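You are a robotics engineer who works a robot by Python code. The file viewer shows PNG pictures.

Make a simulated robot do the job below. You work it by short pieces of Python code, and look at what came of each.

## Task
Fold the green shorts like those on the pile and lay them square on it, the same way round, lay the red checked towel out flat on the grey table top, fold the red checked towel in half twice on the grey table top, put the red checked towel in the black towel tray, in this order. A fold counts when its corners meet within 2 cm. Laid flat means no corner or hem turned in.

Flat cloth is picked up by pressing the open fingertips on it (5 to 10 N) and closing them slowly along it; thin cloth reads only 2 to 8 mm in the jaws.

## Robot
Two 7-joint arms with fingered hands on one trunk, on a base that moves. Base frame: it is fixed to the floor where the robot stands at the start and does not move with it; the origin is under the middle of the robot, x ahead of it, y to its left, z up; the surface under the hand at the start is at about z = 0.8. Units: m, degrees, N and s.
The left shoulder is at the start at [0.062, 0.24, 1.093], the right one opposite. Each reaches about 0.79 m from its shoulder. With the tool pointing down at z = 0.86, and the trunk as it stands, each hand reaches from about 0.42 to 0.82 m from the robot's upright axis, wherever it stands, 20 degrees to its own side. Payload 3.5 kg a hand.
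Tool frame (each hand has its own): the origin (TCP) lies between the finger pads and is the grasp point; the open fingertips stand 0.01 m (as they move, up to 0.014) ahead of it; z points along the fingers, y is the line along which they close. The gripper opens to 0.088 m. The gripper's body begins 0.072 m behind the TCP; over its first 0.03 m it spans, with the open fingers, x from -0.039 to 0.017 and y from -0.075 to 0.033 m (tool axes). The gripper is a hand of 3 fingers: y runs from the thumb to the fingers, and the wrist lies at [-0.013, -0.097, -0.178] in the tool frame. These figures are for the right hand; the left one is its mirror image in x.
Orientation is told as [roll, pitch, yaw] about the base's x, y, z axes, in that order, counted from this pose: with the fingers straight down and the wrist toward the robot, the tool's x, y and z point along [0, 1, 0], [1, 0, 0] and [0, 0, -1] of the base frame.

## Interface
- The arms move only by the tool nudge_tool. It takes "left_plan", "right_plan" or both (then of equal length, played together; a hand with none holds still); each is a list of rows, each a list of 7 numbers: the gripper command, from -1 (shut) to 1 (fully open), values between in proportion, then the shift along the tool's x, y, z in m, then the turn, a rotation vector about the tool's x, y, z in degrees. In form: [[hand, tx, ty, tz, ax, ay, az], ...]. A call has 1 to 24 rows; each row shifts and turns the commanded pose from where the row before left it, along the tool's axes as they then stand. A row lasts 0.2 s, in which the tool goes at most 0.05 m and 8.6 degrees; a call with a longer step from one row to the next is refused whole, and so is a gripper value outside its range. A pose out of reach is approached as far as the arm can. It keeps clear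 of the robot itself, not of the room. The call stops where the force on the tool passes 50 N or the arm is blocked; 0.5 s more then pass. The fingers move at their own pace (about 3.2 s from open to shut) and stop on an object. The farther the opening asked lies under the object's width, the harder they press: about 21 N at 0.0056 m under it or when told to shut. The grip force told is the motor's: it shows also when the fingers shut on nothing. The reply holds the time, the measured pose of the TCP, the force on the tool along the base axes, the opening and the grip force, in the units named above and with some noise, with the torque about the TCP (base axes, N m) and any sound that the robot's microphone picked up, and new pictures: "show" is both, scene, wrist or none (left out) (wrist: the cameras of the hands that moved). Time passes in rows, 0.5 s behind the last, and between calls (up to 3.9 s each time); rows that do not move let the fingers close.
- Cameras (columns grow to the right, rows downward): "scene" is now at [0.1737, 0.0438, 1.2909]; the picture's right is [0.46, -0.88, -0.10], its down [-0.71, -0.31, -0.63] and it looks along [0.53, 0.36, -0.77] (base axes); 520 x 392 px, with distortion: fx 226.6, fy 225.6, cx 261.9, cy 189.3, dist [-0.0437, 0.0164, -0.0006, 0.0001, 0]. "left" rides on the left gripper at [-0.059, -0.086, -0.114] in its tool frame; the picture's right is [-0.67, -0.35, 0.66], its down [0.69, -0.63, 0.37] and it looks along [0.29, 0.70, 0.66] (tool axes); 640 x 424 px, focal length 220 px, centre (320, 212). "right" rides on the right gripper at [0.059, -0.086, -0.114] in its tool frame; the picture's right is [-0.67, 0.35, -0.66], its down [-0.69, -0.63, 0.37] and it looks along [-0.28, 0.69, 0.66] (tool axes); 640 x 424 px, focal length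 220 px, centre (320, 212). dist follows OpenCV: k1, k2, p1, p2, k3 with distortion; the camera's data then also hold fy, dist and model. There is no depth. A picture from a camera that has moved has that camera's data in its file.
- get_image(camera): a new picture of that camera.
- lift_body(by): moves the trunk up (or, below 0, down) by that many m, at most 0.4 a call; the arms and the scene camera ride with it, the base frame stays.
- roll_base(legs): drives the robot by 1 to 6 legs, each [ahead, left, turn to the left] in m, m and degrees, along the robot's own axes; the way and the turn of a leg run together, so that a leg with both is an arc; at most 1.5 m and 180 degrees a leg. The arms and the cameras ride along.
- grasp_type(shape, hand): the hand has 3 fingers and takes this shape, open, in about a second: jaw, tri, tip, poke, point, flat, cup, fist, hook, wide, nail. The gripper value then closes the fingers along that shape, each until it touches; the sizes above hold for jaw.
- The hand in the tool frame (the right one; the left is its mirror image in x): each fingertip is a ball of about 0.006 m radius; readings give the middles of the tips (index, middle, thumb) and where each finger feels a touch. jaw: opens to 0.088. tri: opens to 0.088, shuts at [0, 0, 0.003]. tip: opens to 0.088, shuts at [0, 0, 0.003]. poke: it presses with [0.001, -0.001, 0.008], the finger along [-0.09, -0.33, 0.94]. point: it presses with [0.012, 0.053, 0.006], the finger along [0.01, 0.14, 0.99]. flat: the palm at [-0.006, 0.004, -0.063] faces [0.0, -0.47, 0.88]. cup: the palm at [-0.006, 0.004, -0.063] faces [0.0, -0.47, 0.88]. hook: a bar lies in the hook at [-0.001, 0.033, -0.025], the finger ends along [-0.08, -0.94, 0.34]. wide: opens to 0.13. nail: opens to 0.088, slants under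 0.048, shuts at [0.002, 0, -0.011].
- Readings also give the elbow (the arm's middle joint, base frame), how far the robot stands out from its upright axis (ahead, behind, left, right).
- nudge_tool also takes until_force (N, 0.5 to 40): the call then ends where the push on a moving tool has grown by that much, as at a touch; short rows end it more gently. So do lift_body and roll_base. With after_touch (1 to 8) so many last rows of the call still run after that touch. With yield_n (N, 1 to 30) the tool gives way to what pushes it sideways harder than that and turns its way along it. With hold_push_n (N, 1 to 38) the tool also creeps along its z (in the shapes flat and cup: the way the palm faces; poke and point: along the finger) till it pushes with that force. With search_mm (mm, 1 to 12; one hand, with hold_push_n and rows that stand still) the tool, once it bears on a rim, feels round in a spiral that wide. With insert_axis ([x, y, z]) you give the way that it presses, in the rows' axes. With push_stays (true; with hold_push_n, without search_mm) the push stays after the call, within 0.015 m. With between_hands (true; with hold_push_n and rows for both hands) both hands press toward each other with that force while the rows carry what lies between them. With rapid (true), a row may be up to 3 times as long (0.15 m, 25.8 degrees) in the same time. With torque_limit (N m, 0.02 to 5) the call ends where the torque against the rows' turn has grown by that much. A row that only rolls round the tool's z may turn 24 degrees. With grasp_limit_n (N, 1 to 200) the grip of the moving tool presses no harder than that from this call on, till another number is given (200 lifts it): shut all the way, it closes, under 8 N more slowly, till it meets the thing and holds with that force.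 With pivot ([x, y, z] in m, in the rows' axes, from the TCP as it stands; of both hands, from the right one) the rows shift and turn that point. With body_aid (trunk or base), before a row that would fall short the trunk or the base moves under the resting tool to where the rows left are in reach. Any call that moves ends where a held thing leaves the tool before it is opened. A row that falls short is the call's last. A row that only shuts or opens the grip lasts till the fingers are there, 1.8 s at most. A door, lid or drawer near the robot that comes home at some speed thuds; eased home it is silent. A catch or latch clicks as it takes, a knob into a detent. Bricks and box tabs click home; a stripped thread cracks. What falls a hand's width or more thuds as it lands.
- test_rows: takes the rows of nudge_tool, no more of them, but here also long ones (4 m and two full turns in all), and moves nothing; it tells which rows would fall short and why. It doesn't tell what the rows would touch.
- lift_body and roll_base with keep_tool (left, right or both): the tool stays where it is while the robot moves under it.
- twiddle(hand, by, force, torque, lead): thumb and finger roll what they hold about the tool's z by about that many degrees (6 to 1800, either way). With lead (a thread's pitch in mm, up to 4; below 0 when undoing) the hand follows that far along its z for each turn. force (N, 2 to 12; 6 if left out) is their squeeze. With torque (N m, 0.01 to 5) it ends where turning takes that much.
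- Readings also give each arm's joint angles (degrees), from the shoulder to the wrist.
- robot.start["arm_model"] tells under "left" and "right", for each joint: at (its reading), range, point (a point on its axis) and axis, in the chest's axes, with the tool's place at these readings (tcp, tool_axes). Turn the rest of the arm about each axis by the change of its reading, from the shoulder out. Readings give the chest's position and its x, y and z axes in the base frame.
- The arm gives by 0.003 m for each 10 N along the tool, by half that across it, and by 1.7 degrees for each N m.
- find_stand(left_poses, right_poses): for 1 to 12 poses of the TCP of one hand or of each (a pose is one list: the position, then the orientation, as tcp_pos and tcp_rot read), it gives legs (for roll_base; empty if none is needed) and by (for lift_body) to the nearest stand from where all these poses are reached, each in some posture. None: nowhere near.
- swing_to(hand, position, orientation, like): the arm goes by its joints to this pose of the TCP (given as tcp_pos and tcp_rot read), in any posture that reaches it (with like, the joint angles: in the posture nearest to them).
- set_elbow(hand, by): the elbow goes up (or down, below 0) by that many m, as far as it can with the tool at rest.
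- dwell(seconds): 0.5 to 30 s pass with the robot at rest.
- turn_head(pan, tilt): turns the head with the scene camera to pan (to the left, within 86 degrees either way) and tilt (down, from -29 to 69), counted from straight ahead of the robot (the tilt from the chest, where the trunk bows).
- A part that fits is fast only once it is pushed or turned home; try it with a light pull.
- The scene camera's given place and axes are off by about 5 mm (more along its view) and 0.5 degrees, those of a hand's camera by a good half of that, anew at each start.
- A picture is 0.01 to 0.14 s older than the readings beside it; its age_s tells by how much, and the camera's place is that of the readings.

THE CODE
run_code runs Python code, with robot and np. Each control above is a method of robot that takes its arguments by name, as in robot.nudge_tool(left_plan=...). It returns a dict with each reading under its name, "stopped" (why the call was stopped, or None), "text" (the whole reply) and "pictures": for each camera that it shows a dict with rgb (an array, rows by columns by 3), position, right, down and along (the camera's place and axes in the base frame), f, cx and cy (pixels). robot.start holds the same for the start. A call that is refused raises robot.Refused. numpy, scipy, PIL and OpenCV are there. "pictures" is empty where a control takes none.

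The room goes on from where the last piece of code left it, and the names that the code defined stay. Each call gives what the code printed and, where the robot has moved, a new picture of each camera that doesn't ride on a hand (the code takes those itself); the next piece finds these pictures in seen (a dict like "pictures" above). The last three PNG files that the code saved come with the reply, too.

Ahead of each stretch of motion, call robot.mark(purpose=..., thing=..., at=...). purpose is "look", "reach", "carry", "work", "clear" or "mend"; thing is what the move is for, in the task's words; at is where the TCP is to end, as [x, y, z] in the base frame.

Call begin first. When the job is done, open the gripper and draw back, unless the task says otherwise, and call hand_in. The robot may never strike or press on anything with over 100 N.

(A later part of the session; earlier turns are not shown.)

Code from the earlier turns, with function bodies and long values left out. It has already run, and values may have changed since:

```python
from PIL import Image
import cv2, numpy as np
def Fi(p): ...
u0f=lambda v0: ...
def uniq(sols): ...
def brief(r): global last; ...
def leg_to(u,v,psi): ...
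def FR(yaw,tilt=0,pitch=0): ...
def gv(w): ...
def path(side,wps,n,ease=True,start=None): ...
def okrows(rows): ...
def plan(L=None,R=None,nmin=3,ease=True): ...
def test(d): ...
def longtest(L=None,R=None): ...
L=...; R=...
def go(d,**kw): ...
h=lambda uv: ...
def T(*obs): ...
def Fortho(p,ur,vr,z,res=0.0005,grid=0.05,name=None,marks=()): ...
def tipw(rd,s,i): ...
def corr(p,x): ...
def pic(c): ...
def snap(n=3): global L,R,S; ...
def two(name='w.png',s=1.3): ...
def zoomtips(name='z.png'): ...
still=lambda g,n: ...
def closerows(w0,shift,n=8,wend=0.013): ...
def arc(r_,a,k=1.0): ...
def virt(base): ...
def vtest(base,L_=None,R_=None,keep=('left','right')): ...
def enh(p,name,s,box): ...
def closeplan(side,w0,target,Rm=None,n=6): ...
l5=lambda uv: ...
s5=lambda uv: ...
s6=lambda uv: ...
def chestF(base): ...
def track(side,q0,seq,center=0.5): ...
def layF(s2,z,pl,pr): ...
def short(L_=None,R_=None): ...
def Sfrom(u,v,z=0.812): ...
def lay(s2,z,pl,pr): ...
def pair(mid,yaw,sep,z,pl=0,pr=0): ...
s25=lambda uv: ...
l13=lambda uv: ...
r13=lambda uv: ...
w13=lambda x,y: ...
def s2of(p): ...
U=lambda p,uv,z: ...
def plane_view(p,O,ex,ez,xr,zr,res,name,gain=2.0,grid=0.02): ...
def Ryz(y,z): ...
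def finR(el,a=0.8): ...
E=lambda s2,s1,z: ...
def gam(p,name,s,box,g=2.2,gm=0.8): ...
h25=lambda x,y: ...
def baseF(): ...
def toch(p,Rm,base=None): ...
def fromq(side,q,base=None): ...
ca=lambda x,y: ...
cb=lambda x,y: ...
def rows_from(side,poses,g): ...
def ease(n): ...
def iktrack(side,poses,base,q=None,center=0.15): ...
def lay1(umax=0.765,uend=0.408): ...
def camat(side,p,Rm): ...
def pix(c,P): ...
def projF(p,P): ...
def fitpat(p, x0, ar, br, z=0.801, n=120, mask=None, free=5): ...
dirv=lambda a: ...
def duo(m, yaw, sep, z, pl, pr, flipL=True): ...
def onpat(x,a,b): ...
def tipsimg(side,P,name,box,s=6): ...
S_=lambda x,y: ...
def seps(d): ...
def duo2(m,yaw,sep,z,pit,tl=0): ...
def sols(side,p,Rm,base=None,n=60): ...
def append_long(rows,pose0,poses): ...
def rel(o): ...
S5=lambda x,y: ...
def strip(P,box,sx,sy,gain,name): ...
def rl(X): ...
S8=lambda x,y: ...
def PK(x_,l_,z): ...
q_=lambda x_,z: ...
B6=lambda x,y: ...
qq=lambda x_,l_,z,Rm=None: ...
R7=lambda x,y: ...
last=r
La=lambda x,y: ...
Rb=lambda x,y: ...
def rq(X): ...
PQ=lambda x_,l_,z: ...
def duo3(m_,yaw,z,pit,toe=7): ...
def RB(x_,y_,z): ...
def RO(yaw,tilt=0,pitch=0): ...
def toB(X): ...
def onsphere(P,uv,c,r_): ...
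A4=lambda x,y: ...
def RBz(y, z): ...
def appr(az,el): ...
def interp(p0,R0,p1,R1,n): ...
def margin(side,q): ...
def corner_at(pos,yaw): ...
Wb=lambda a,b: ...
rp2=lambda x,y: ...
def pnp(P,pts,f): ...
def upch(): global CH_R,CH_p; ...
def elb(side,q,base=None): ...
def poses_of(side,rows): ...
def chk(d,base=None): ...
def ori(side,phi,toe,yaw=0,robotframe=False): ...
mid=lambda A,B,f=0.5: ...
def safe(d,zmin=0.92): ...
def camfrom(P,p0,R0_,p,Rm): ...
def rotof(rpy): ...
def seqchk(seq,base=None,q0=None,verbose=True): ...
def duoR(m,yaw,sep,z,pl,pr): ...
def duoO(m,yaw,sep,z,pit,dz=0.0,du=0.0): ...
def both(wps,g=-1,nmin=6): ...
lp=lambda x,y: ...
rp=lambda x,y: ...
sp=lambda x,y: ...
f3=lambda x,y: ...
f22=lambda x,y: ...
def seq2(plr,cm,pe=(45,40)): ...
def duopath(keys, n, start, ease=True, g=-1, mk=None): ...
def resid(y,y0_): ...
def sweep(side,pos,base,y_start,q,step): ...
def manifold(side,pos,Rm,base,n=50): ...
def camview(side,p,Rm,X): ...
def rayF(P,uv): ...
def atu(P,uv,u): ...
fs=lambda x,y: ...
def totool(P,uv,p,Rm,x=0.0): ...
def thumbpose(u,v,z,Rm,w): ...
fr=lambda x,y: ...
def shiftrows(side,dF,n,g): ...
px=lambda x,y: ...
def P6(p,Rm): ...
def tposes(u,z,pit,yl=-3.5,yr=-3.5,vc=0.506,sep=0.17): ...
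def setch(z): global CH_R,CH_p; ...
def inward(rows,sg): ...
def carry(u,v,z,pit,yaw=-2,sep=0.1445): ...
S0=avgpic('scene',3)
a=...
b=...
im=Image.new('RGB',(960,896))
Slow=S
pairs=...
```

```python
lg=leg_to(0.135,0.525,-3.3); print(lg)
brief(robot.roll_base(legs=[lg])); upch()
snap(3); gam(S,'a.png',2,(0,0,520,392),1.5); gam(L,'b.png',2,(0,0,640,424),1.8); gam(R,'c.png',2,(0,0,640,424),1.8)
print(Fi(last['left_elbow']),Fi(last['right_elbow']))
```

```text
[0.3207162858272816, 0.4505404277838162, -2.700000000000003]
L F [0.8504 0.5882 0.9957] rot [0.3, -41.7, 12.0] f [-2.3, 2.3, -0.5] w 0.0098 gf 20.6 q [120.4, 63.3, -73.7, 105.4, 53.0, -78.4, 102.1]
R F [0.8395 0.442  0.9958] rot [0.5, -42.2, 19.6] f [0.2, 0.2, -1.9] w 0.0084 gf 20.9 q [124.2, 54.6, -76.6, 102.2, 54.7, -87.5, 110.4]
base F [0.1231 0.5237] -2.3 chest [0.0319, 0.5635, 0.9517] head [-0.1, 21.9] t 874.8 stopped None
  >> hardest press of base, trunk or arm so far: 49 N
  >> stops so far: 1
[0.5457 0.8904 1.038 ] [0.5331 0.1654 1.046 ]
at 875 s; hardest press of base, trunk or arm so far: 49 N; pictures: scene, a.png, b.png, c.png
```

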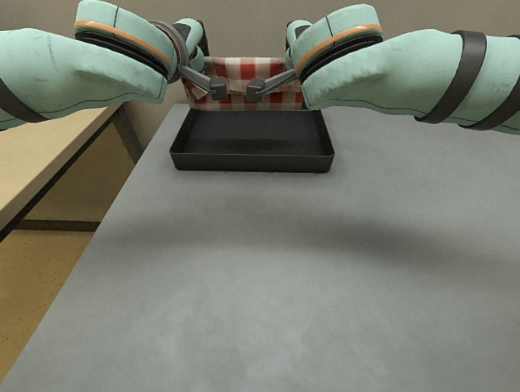

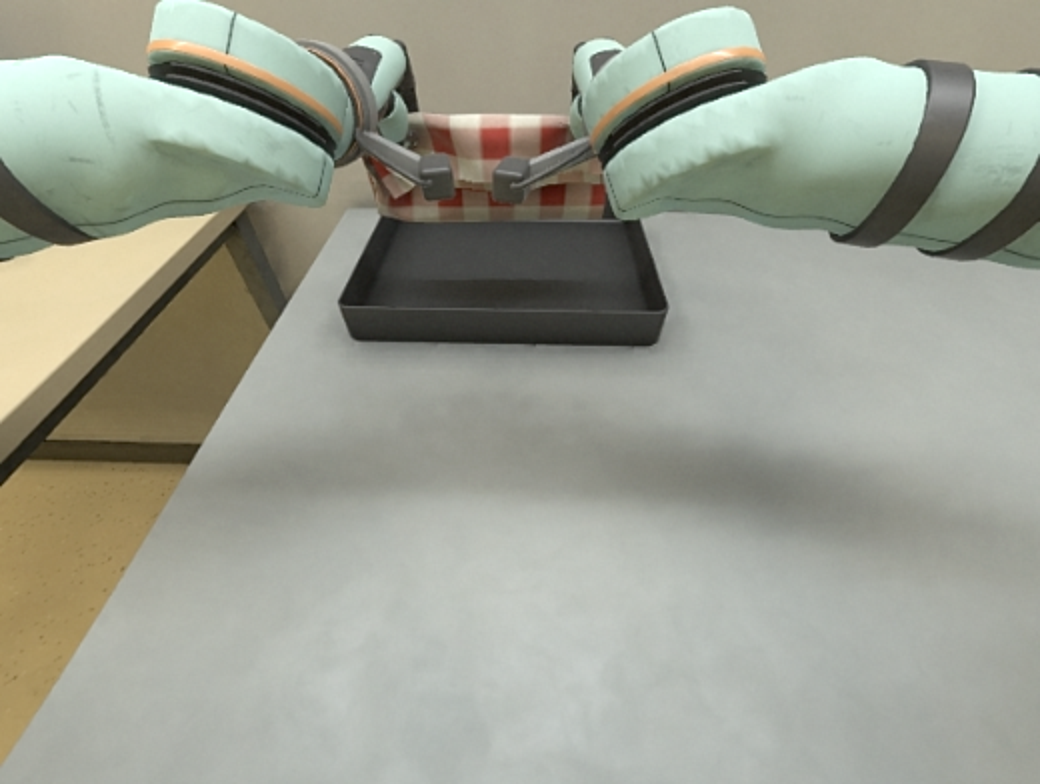

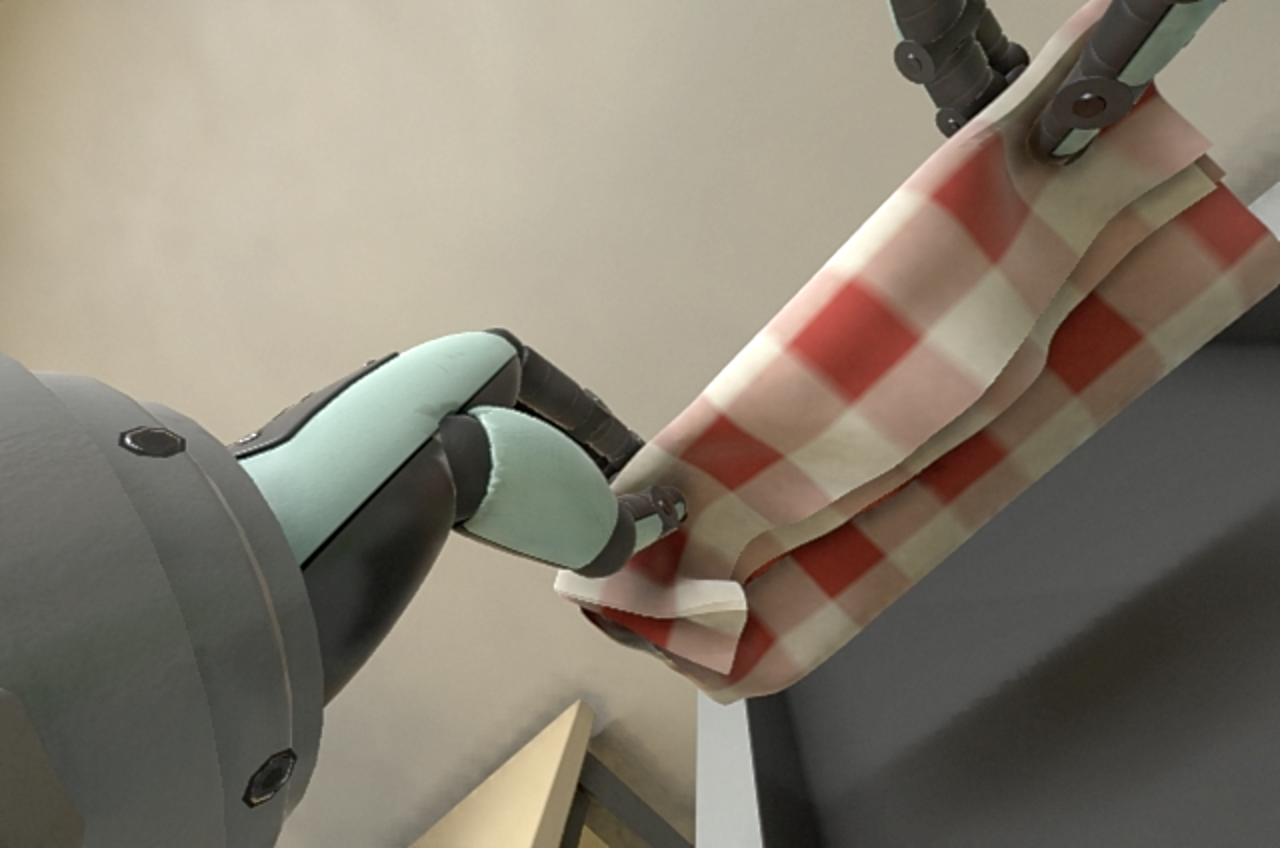

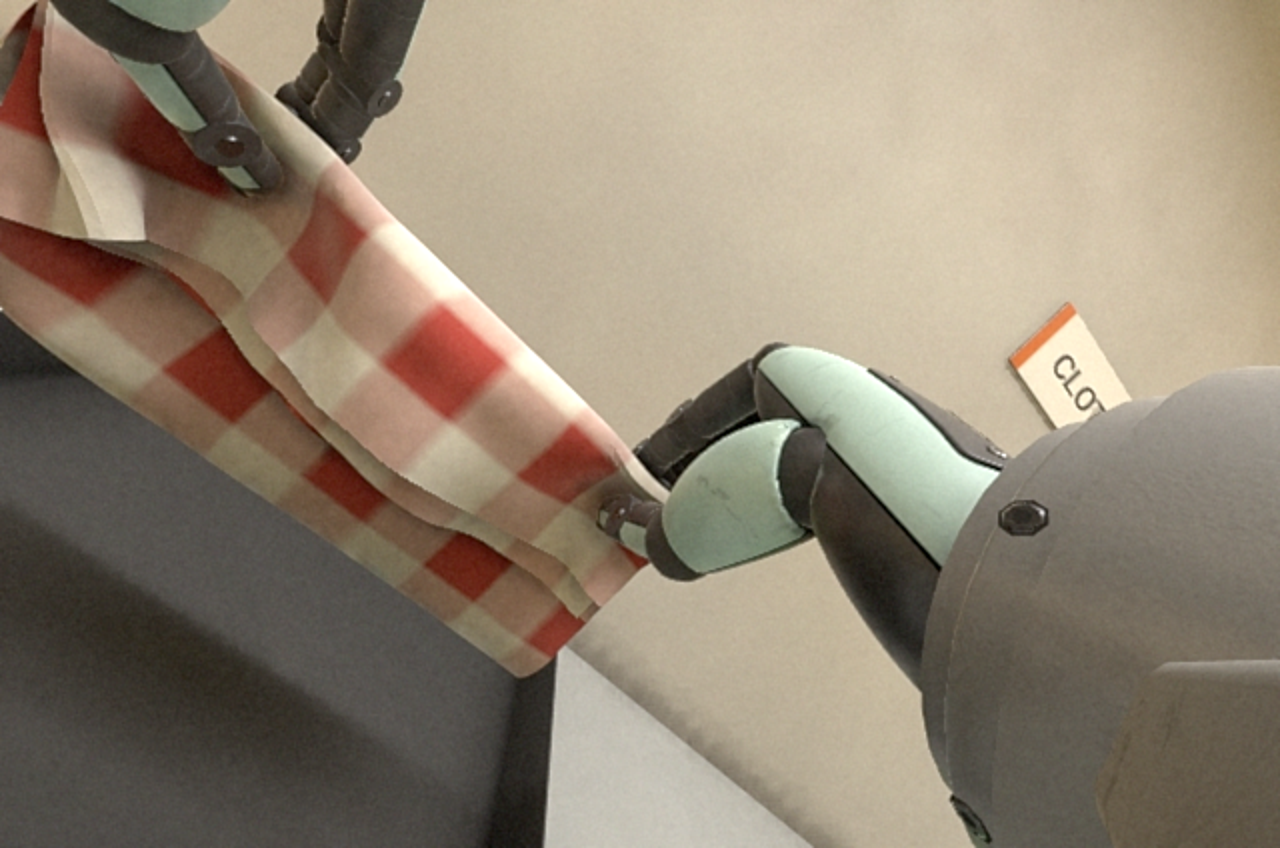

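```python
print('NL',T((S,(169.8,151.5)),(S0,(113.8,96.3))),'NR',T((S,(333.5,154)),(S0,(194.5,99))))
for z in (0.845,0.85,0.855): print(z,U(S,(170,151.5),z),U(S,(333.5,154),z),U(S,(252,155),z),'FR from R',U(R,(278,326),z))
print('bottom',U(S,(176,170),0.80),U(S,(328.5,172),0.80))
print('floor far L',U(R,(35,186),0.803),'floor far R',U(L,(610,170),0.803))
Fortho(S,(0.72,1.12),(0.28,0.72),0.85,res=0.0005,grid=0.05,name='a.png')
Fortho(R,(0.80,1.12),(0.28,0.72),0.803,res=0.0005,grid=0.05,name='b.png')
Fortho(L,(0.80,1.12),(0.28,0.72),0.803,res=0.0005,grid=0.05,name='c.png')
```

```text
NL (array([0.8198, 0.6849, 0.8402]), [0.0003, 0.0003]) NR (array([0.7945, 0.343 , 0.8407]), [0.0015, 0.0015])
0.845 [0.813  0.6816 0.845 ] [0.7915 0.3444 0.845 ] [0.7941 0.5117 0.845 ] FR from R [0.9956 0.329  0.845 ]
0.85 [0.8063 0.6786 0.85  ] [0.7852 0.3473 0.85  ] [0.7878 0.5117 0.85  ] FR from R [0.9872 0.3338 0.85  ]
0.855 [0.7996 0.6756 0.855 ] [0.7788 0.3502 0.855 ] [0.7814 0.5116 0.855 ] FR from R [0.9788 0.3387 0.855 ]
bottom [0.8055 0.6795 0.8   ] [0.7859 0.3464 0.8   ]
floor far L [1.003  0.6711 0.803 ] floor far R [0.9964 0.3268 0.803 ]
at 875 s; hardest press of base, trunk or arm so far: 49 N; pictures: a.png, b.png, c.png
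```

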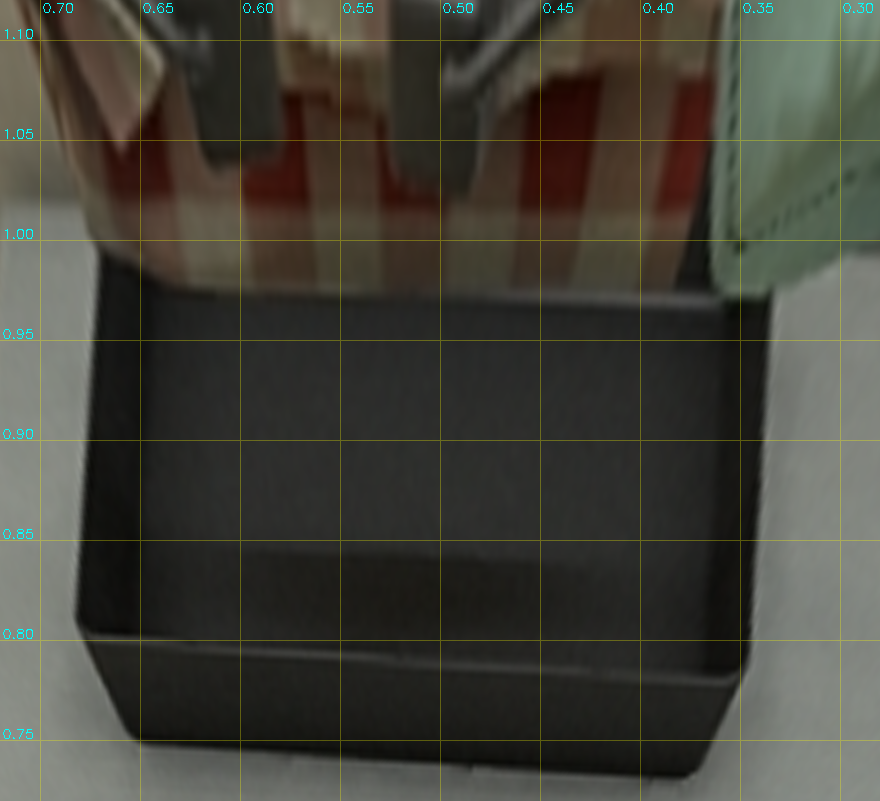

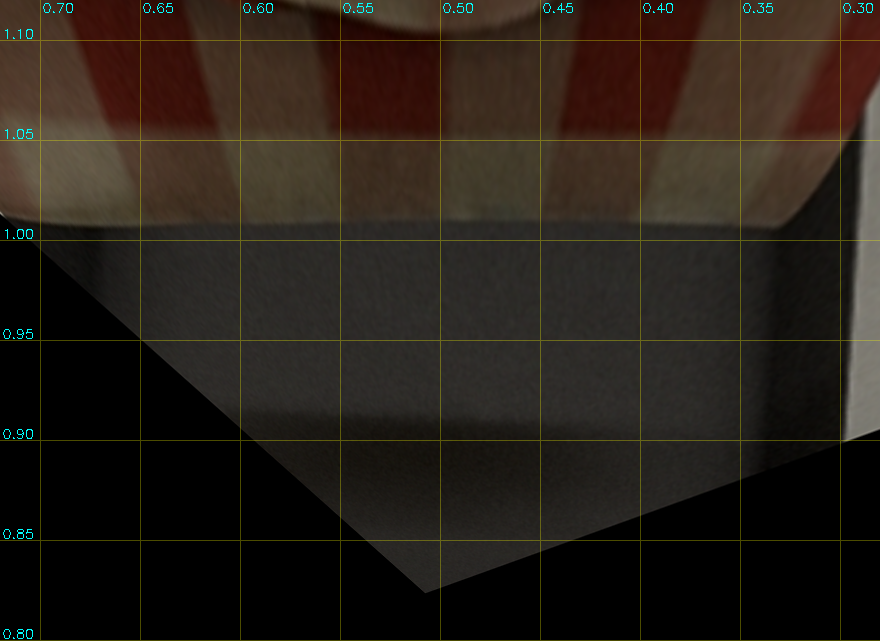

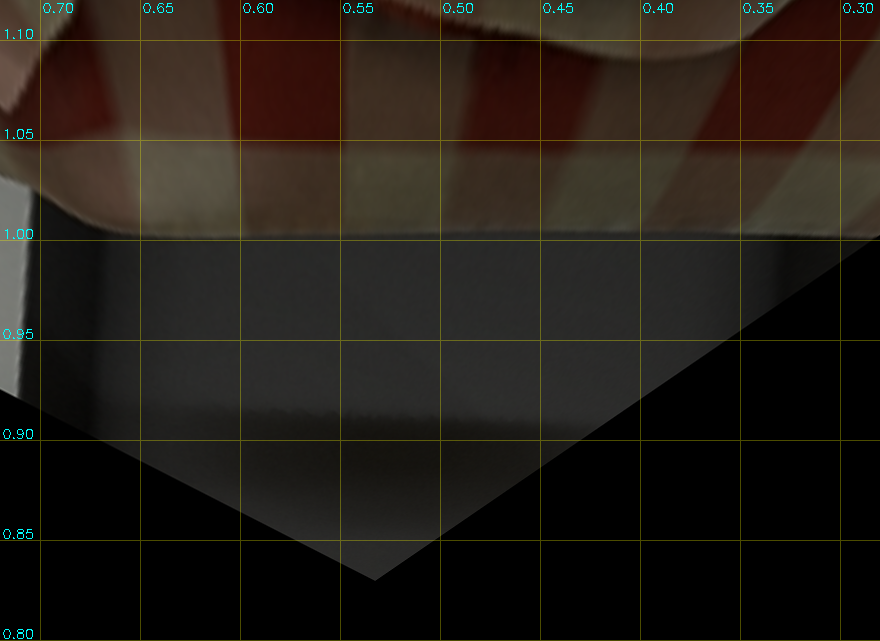

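```python
def tr_(u,z,pit): return carry(u,0.496-0.07*(u-0.93),z,pit,-4,0.1455)
d=both([(0.36,tr_(0.962,0.945,41)),(0.52,tr_(0.962,0.897,35)),(0.8,tr_(0.908,0.866,15)),(1,tr_(0.874,0.856,3))],nmin=20)
if safe(d,0.92):
    print(seps(d).min(),seps(d).max())
    robot.mark(purpose='carry',thing='red checked towel',at=list(map(float,tr_(0.893,0.815,0)[1][0])))
    r=go(d); print(Fi(last['left_elbow']),Fi(last['right_elbow']))
    snap(3); gam(S,'a.png',4,(130,40,390,200),1.7); gam(L,'b.png',2,(0,0,640,424),1.6); gam(R,'c.png',2,(0,0,640,424),1.6)
```

```text
left 20 ikerr 0.0 margin 43.0 elbow z over table 0.964 min 0.964 end q [111, 45, -65, 72, 86, -86, 73]
right 20 ikerr 0.0 margin 46.0 elbow z over table 0.966 min 0.966 end q [112, 41, -64, 70, 85, -91, 79]
SAFE
0.1455 0.1464
L F [0.8804 0.5728 0.8551] rot [-0.1, -2.8, 12.0] f [1.7, 1.0, -1.0] w 0.0096 gf 20.7 q [118.9, 47.1, -78.8, 72.2, 92.0, -77.5, 74.0]
R F [0.8702 0.4279 0.8549] rot [0.1, -3.1, 20.1] f [0.8, 0.2, -1.8] w 0.0084 gf 21.6 q [119.8, 44.1, -79.2, 71.7, 90.9, -80.4, 80.0]
base F [0.1229 0.5235] -2.3 chest [0.0324, 0.5642, 0.9523] head [-0.1, 21.9] t 879.4 stopped None
  >> left joints allow a turn about the tool's z of: [70.0, -60.0]
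  >> right joints allow a turn about the tool's z of: [60.0, -70.0]
  >> hardest press of base, trunk or arm so far: 49 N
  >> stops so far: 1
[0.5798 0.8143 1.014 ] [0.5567 0.21   1.015 ]
at 880 s; hardest press of base, trunk or arm so far: 49 N; pictures: scene, a.png, b.png, c.png
```

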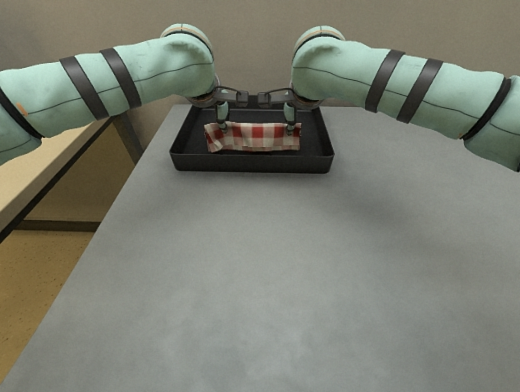

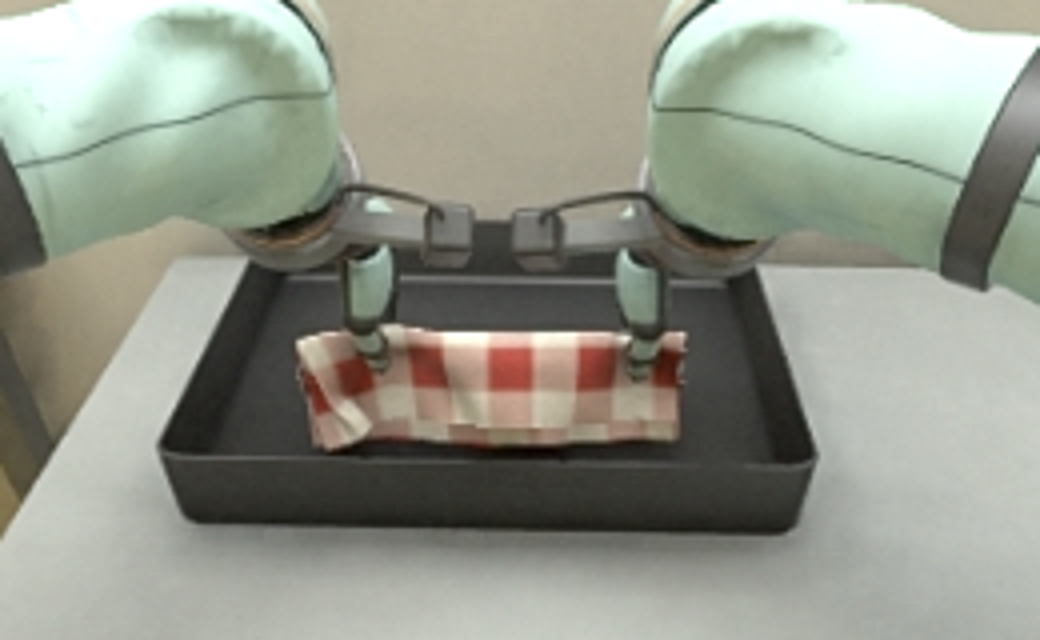

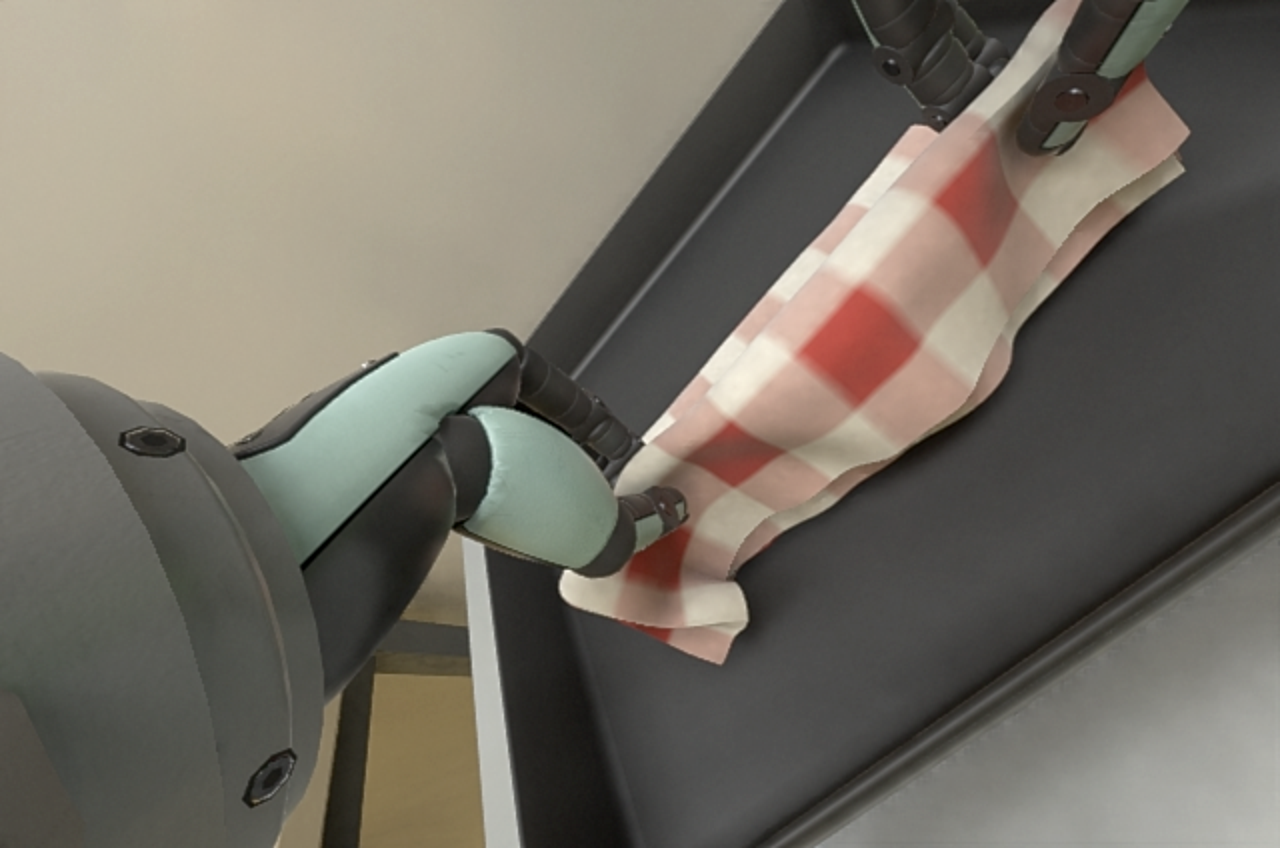

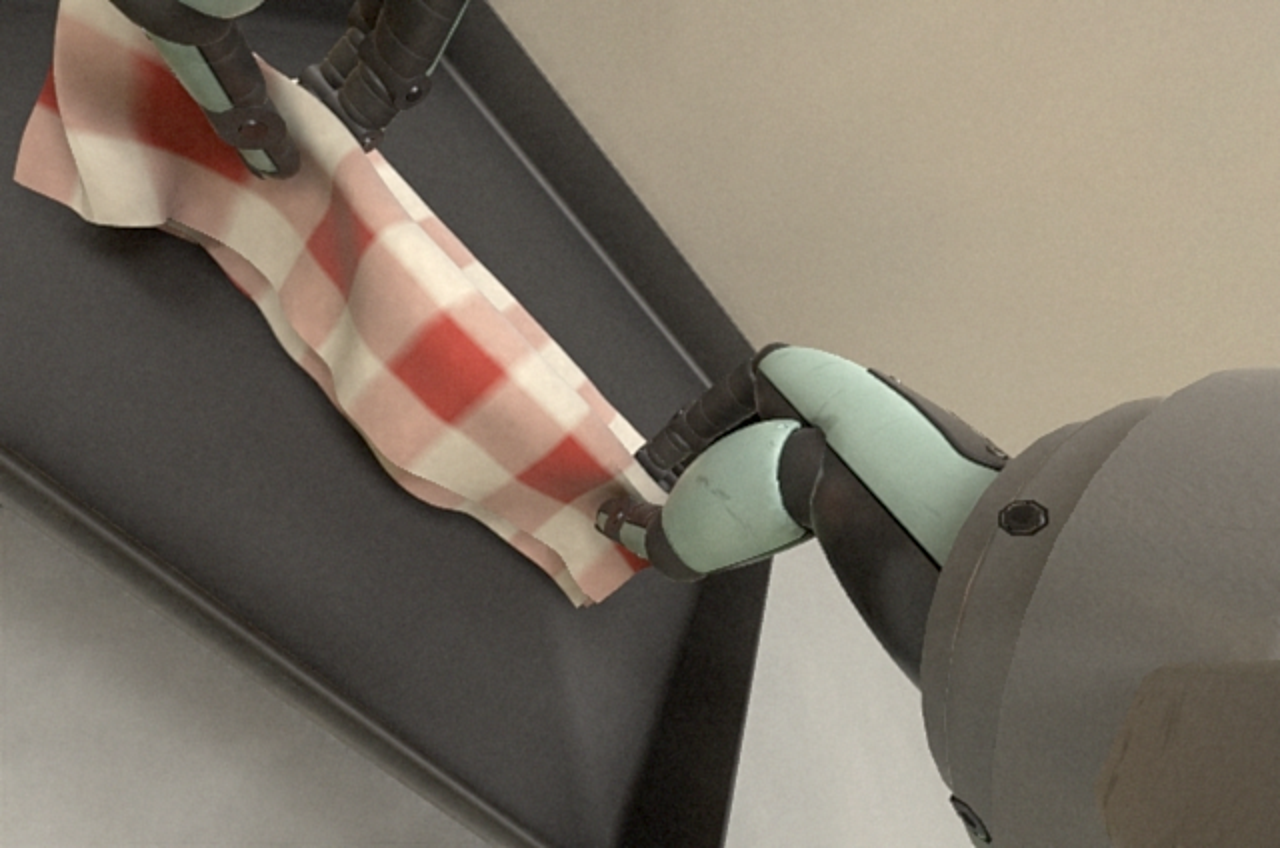

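```python
print('T1 corner',T((L,(595,66)),(R,(298.5,301))),T((L,(595,66)),(S,(130+680/4,40+424/4))))
print('T2 corner',T((L,(592,85)),(R,(289,303.5))))
print('T gusset',T((L,(361,332)),(R,(7,90))))
print('flap mid',T((L,(503,183)),(R,(213,250))))
print('loop end R',U(L,(456,63),0.808),'loop mid',U(R,(255,150),0.808))
print('rim near',T((L,(500,348)),(S,(252,155))))
gam(L,'a.png',10,(540,20,620,110),1.6); gam(R,'b.png',10,(240,250,340,320),1.6)
```

```text
T1 corner (array([0.8516, 0.4042, 0.8259]), [0.0004, 0.0004]) (array([0.8535, 0.4014, 0.8228]), [0.0001, 0.0001])
T2 corner (array([0.8525, 0.403 , 0.8114]), [0.0004, 0.0004])
T gusset (array([0.8419, 0.6008, 0.822 ]), [0.0004, 0.0004])
flap mid (array([0.8431, 0.4766, 0.8239]), [0.0011, 0.0011])
loop end R [0.9565 0.3862 0.808 ] loop mid [0.9578 0.5122 0.808 ]
rim near (array([0.7909, 0.5265, 0.8514]), [0.0146, 0.0146])
at 880 s; hardest press of base, trunk or arm so far: 49 N; pictures: a.png, b.png
```

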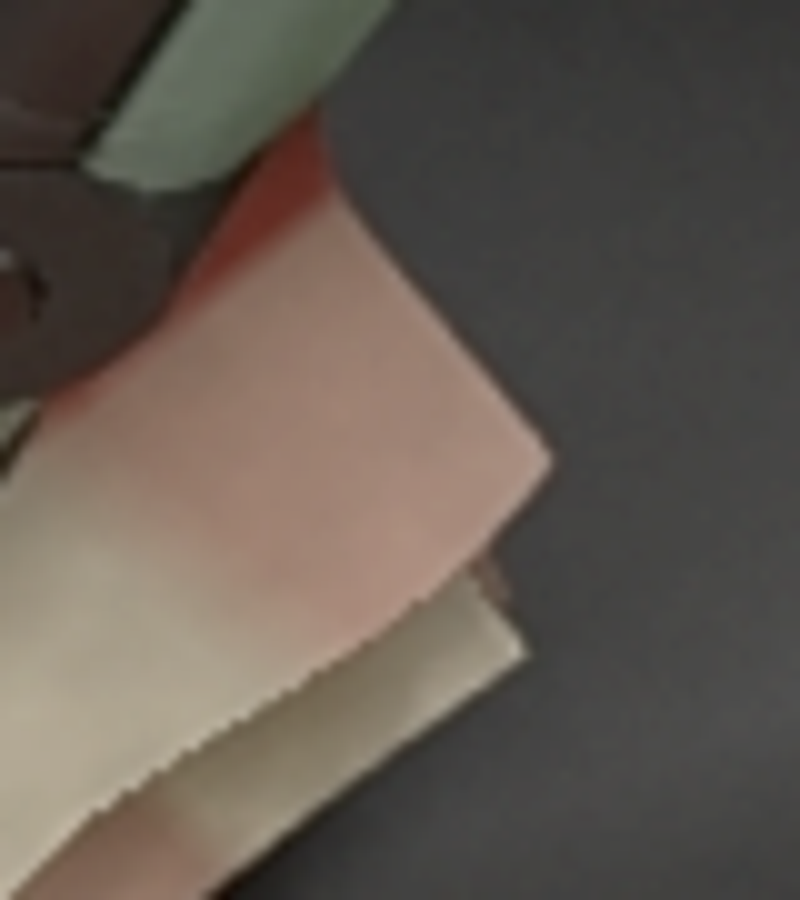

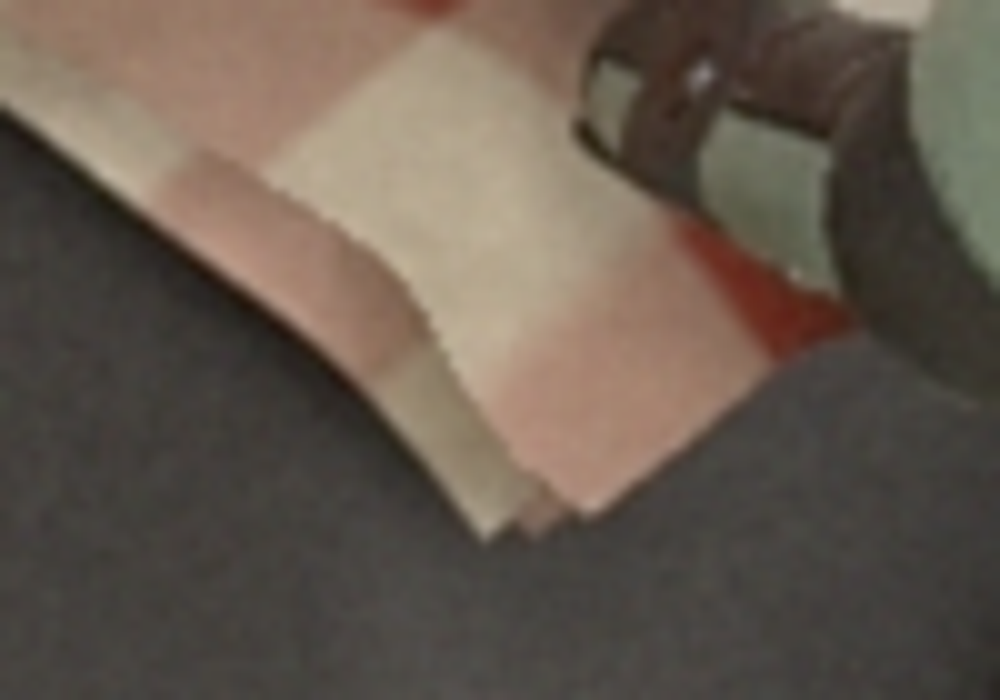

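```python
d=both([(0.2,tr_(0.876,0.847,1)),(0.5,tr_(0.888,0.837,0)),(0.8,tr_(0.899,0.827,0)),(1,tr_(0.903,0.819,0))],nmin=9)
if safe(d,0.92):
    r=go(d)
    snap(3); gam(S,'a.png',4,(130,40,390,200),1.7); gam(L,'b.png',2,(0,0,640,424),1.6); gam(R,'c.png',2,(0,0,640,424),1.6)
```

```text
left 9 ikerr 0.0 margin 52.0 elbow z over table 0.971 min 0.971 end q [112, 39, -70, 57, 89, -78, 64]
right 9 ikerr 0.0 margin 51.0 elbow z over table 0.969 min 0.969 end q [113, 35, -71, 56, 87, -81, 70]
SAFE
L F [0.9069 0.5706 0.8227] rot [0.0, -0.3, 11.9] f [-0.6, -0.4, 5.1] w 0.0096 gf 20.9 q [115.9, 40.1, -77.8, 58.4, 92.7, -74.4, 64.6]
R F [0.8972 0.4256 0.8227] rot [-0.2, 0.0, 19.8] f [-1.3, -0.7, 5.8] w 0.0084 gf 21.3 q [116.9, 36.9, -78.1, 56.8, 91.8, -77.4, 70.3]
base F [0.1229 0.5235] -2.3 chest [0.0305, 0.5635, 0.9529] head [-0.1, 21.9] t 881.8 stopped None
  >> left joints allow a turn about the tool's z of: [50.0, -40.0]
  >> right joints allow a turn about the tool's z of: [40.0, -50.0]
  >> hardest press of base, trunk or arm so far: 49 N
  >> stops so far: 1
at 882 s; hardest press of base, trunk or arm so far: 49 N; pictures: scene, a.png, b.png, c.png
```

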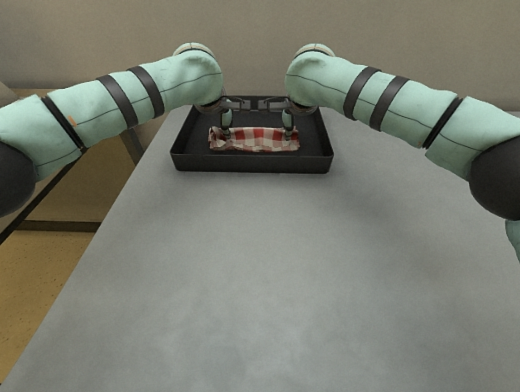

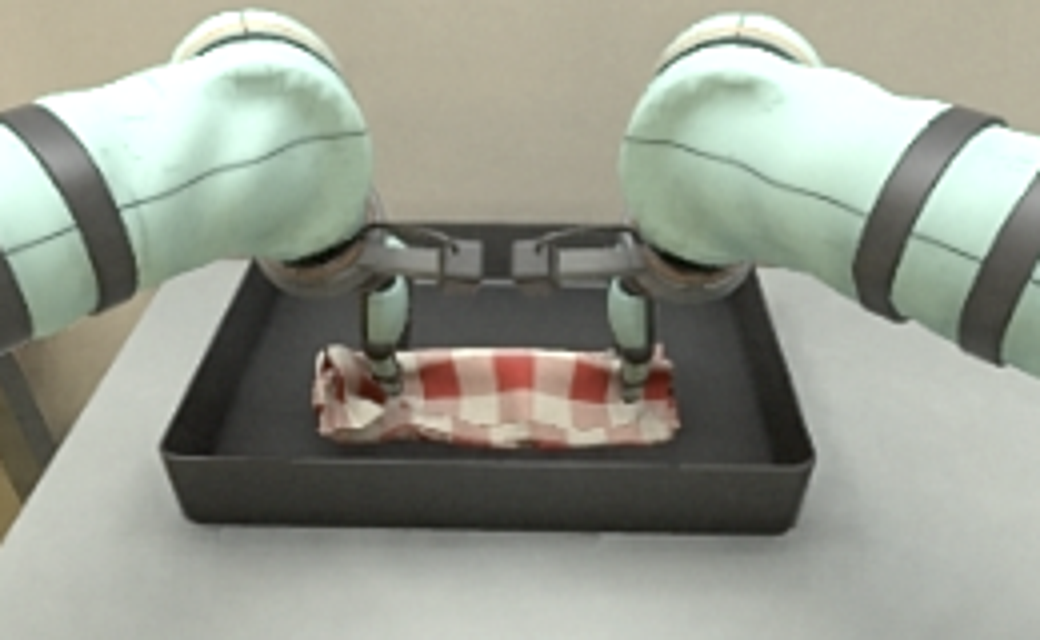

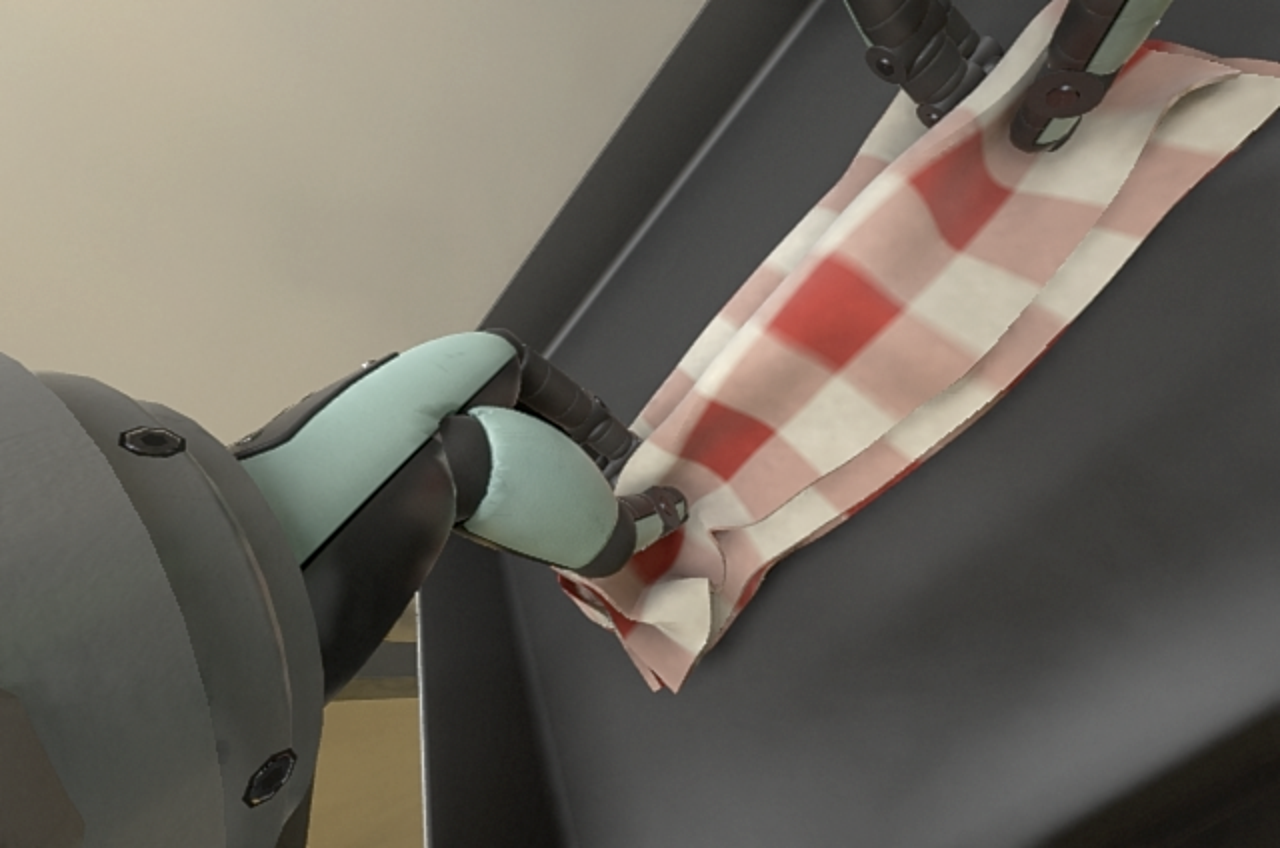

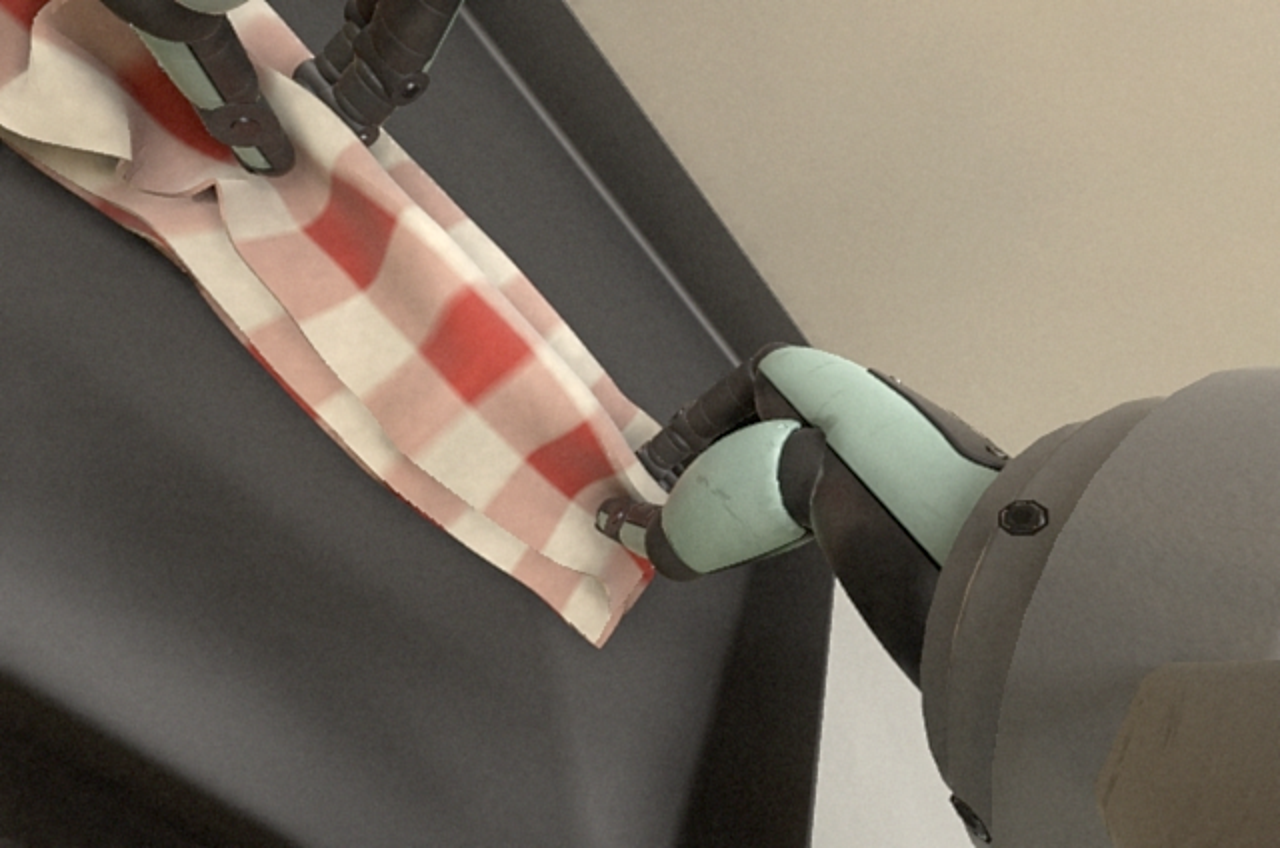

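```python
print('corner',T((R,(299.5,323.5)),(S,(130+676/4,40+440/4))))
print('T2 stripe pts',T((L,(572,119)),(R,(260,285.5))),T((L,(423,258)),(R,(121,168))))
print('T1 stripe',T((L,(519.5,143)),(R,(203,228))))
for z in (0.808,0.816): print('loop',z,U(L,(390,123),z),U(R,(260,138),z),U(L,(430,76),z))
Fortho(L,(0.82,1.08),(0.36,0.66),0.815,res=0.0004,grid=0.02,name='a.png')
Fortho(R,(0.82,1.08),(0.36,0.66),0.815,res=0.0004,grid=0.02,name='b.png')
print([l for l in last['text'].split('\n') if 'touch' in l or 'torque' in l], last['left_fingertips'],last['right_fingertips'])
```

```text
corner (array([0.8596, 0.4006, 0.8074]), [0.0004, 0.0004])
T2 stripe pts (array([0.864 , 0.4376, 0.8025]), [0.0009, 0.0009]) (array([0.8624, 0.5337, 0.8157]), [0.0, 0.0])
T1 stripe (array([0.846 , 0.4872, 0.8611]), [0.0013, 0.0013])
loop 0.808 [0.9577 0.4708 0.808 ] [0.959  0.5088 0.808 ] [0.9557 0.4277 0.808 ]
loop 0.816 [0.9487 0.4743 0.816 ] [0.95   0.5074 0.816 ] [0.9468 0.4339 0.816 ]
['left_torque: [0.16, -0.36, 0.02]', 'right_torque: [0.11, -0.04, 0.02]'] [[-0.0007, 0.0097, 0.0023], [0.0099, 0.0107, 0.0022], [0.0001, -0.0024, -0.0002]] [[0.001, 0.0099, 0.0033], [-0.009, 0.0099, 0.002], [0.0004, -0.0047, 0.0002]]
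at 882 s; hardest press of base, trunk or arm so far: 49 N; pictures: a.png, b.png
```

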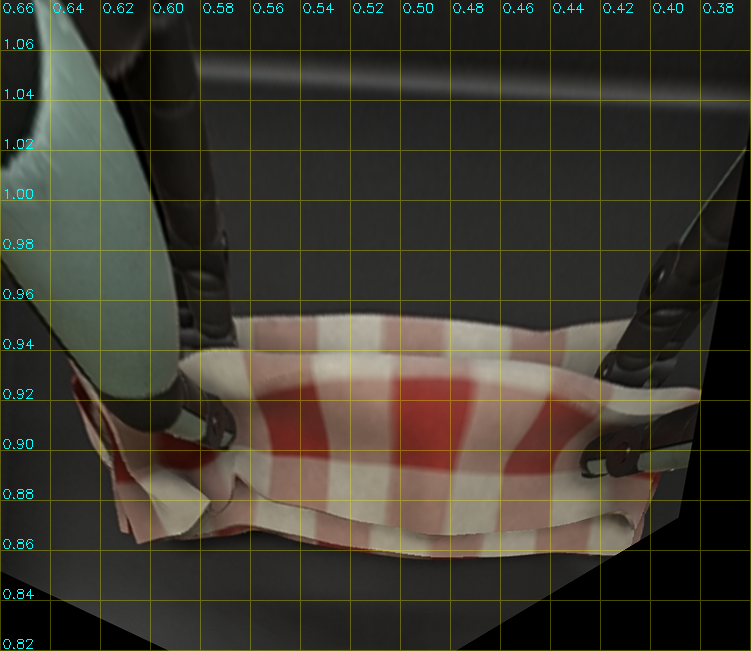

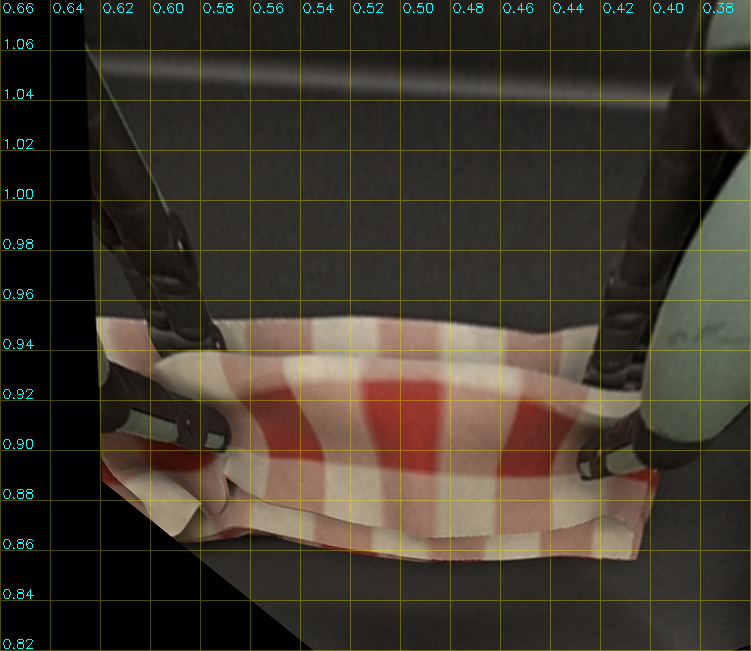

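```python
robot.mark(purpose='mend',thing='red checked towel',at=list(map(float,tr_(0.861,0.82,0)[1][0])))
d=both([(0.3,tr_(0.900,0.8265,0)),(1,tr_(0.882,0.827,0))],nmin=6)
r=go(d)
snap(3); gam(S,'a.png',4,(130,40,390,200),1.7); gam(L,'b.png',2,(0,0,640,424),1.6); gam(R,'c.png',2,(0,0,640,424),1.6)
```

```text
L F [0.8879 0.5722 0.8248] rot [-0.1, 0.2, 11.8] f [1.3, 2.9, 1.8] w 0.0096 gf 20.8 q [117.4, 44.0, -80.6, 66.6, 93.9, -75.3, 69.9]
R F [0.8774 0.4261 0.8246] rot [-0.2, 0.0, 19.8] f [1.4, 2.5, 2.2] w 0.0084 gf 21.5 q [118.3, 41.2, -81.0, 66.1, 92.6, -78.2, 76.5]
base F [0.1229 0.5235] -2.3 chest [0.0318, 0.564, 0.952] head [-0.1, 21.9] t 883.4 stopped None
  >> left joints allow a turn about the tool's z of: [60.0, -60.0]
  >> right joints allow a turn about the tool's z of: [50.0, -70.0]
  >> hardest press of base, trunk or arm so far: 49 N
  >> stops so far: 1
at 883 s; hardest press of base, trunk or arm so far: 49 N; pictures: scene, a.png, b.png, c.png
```

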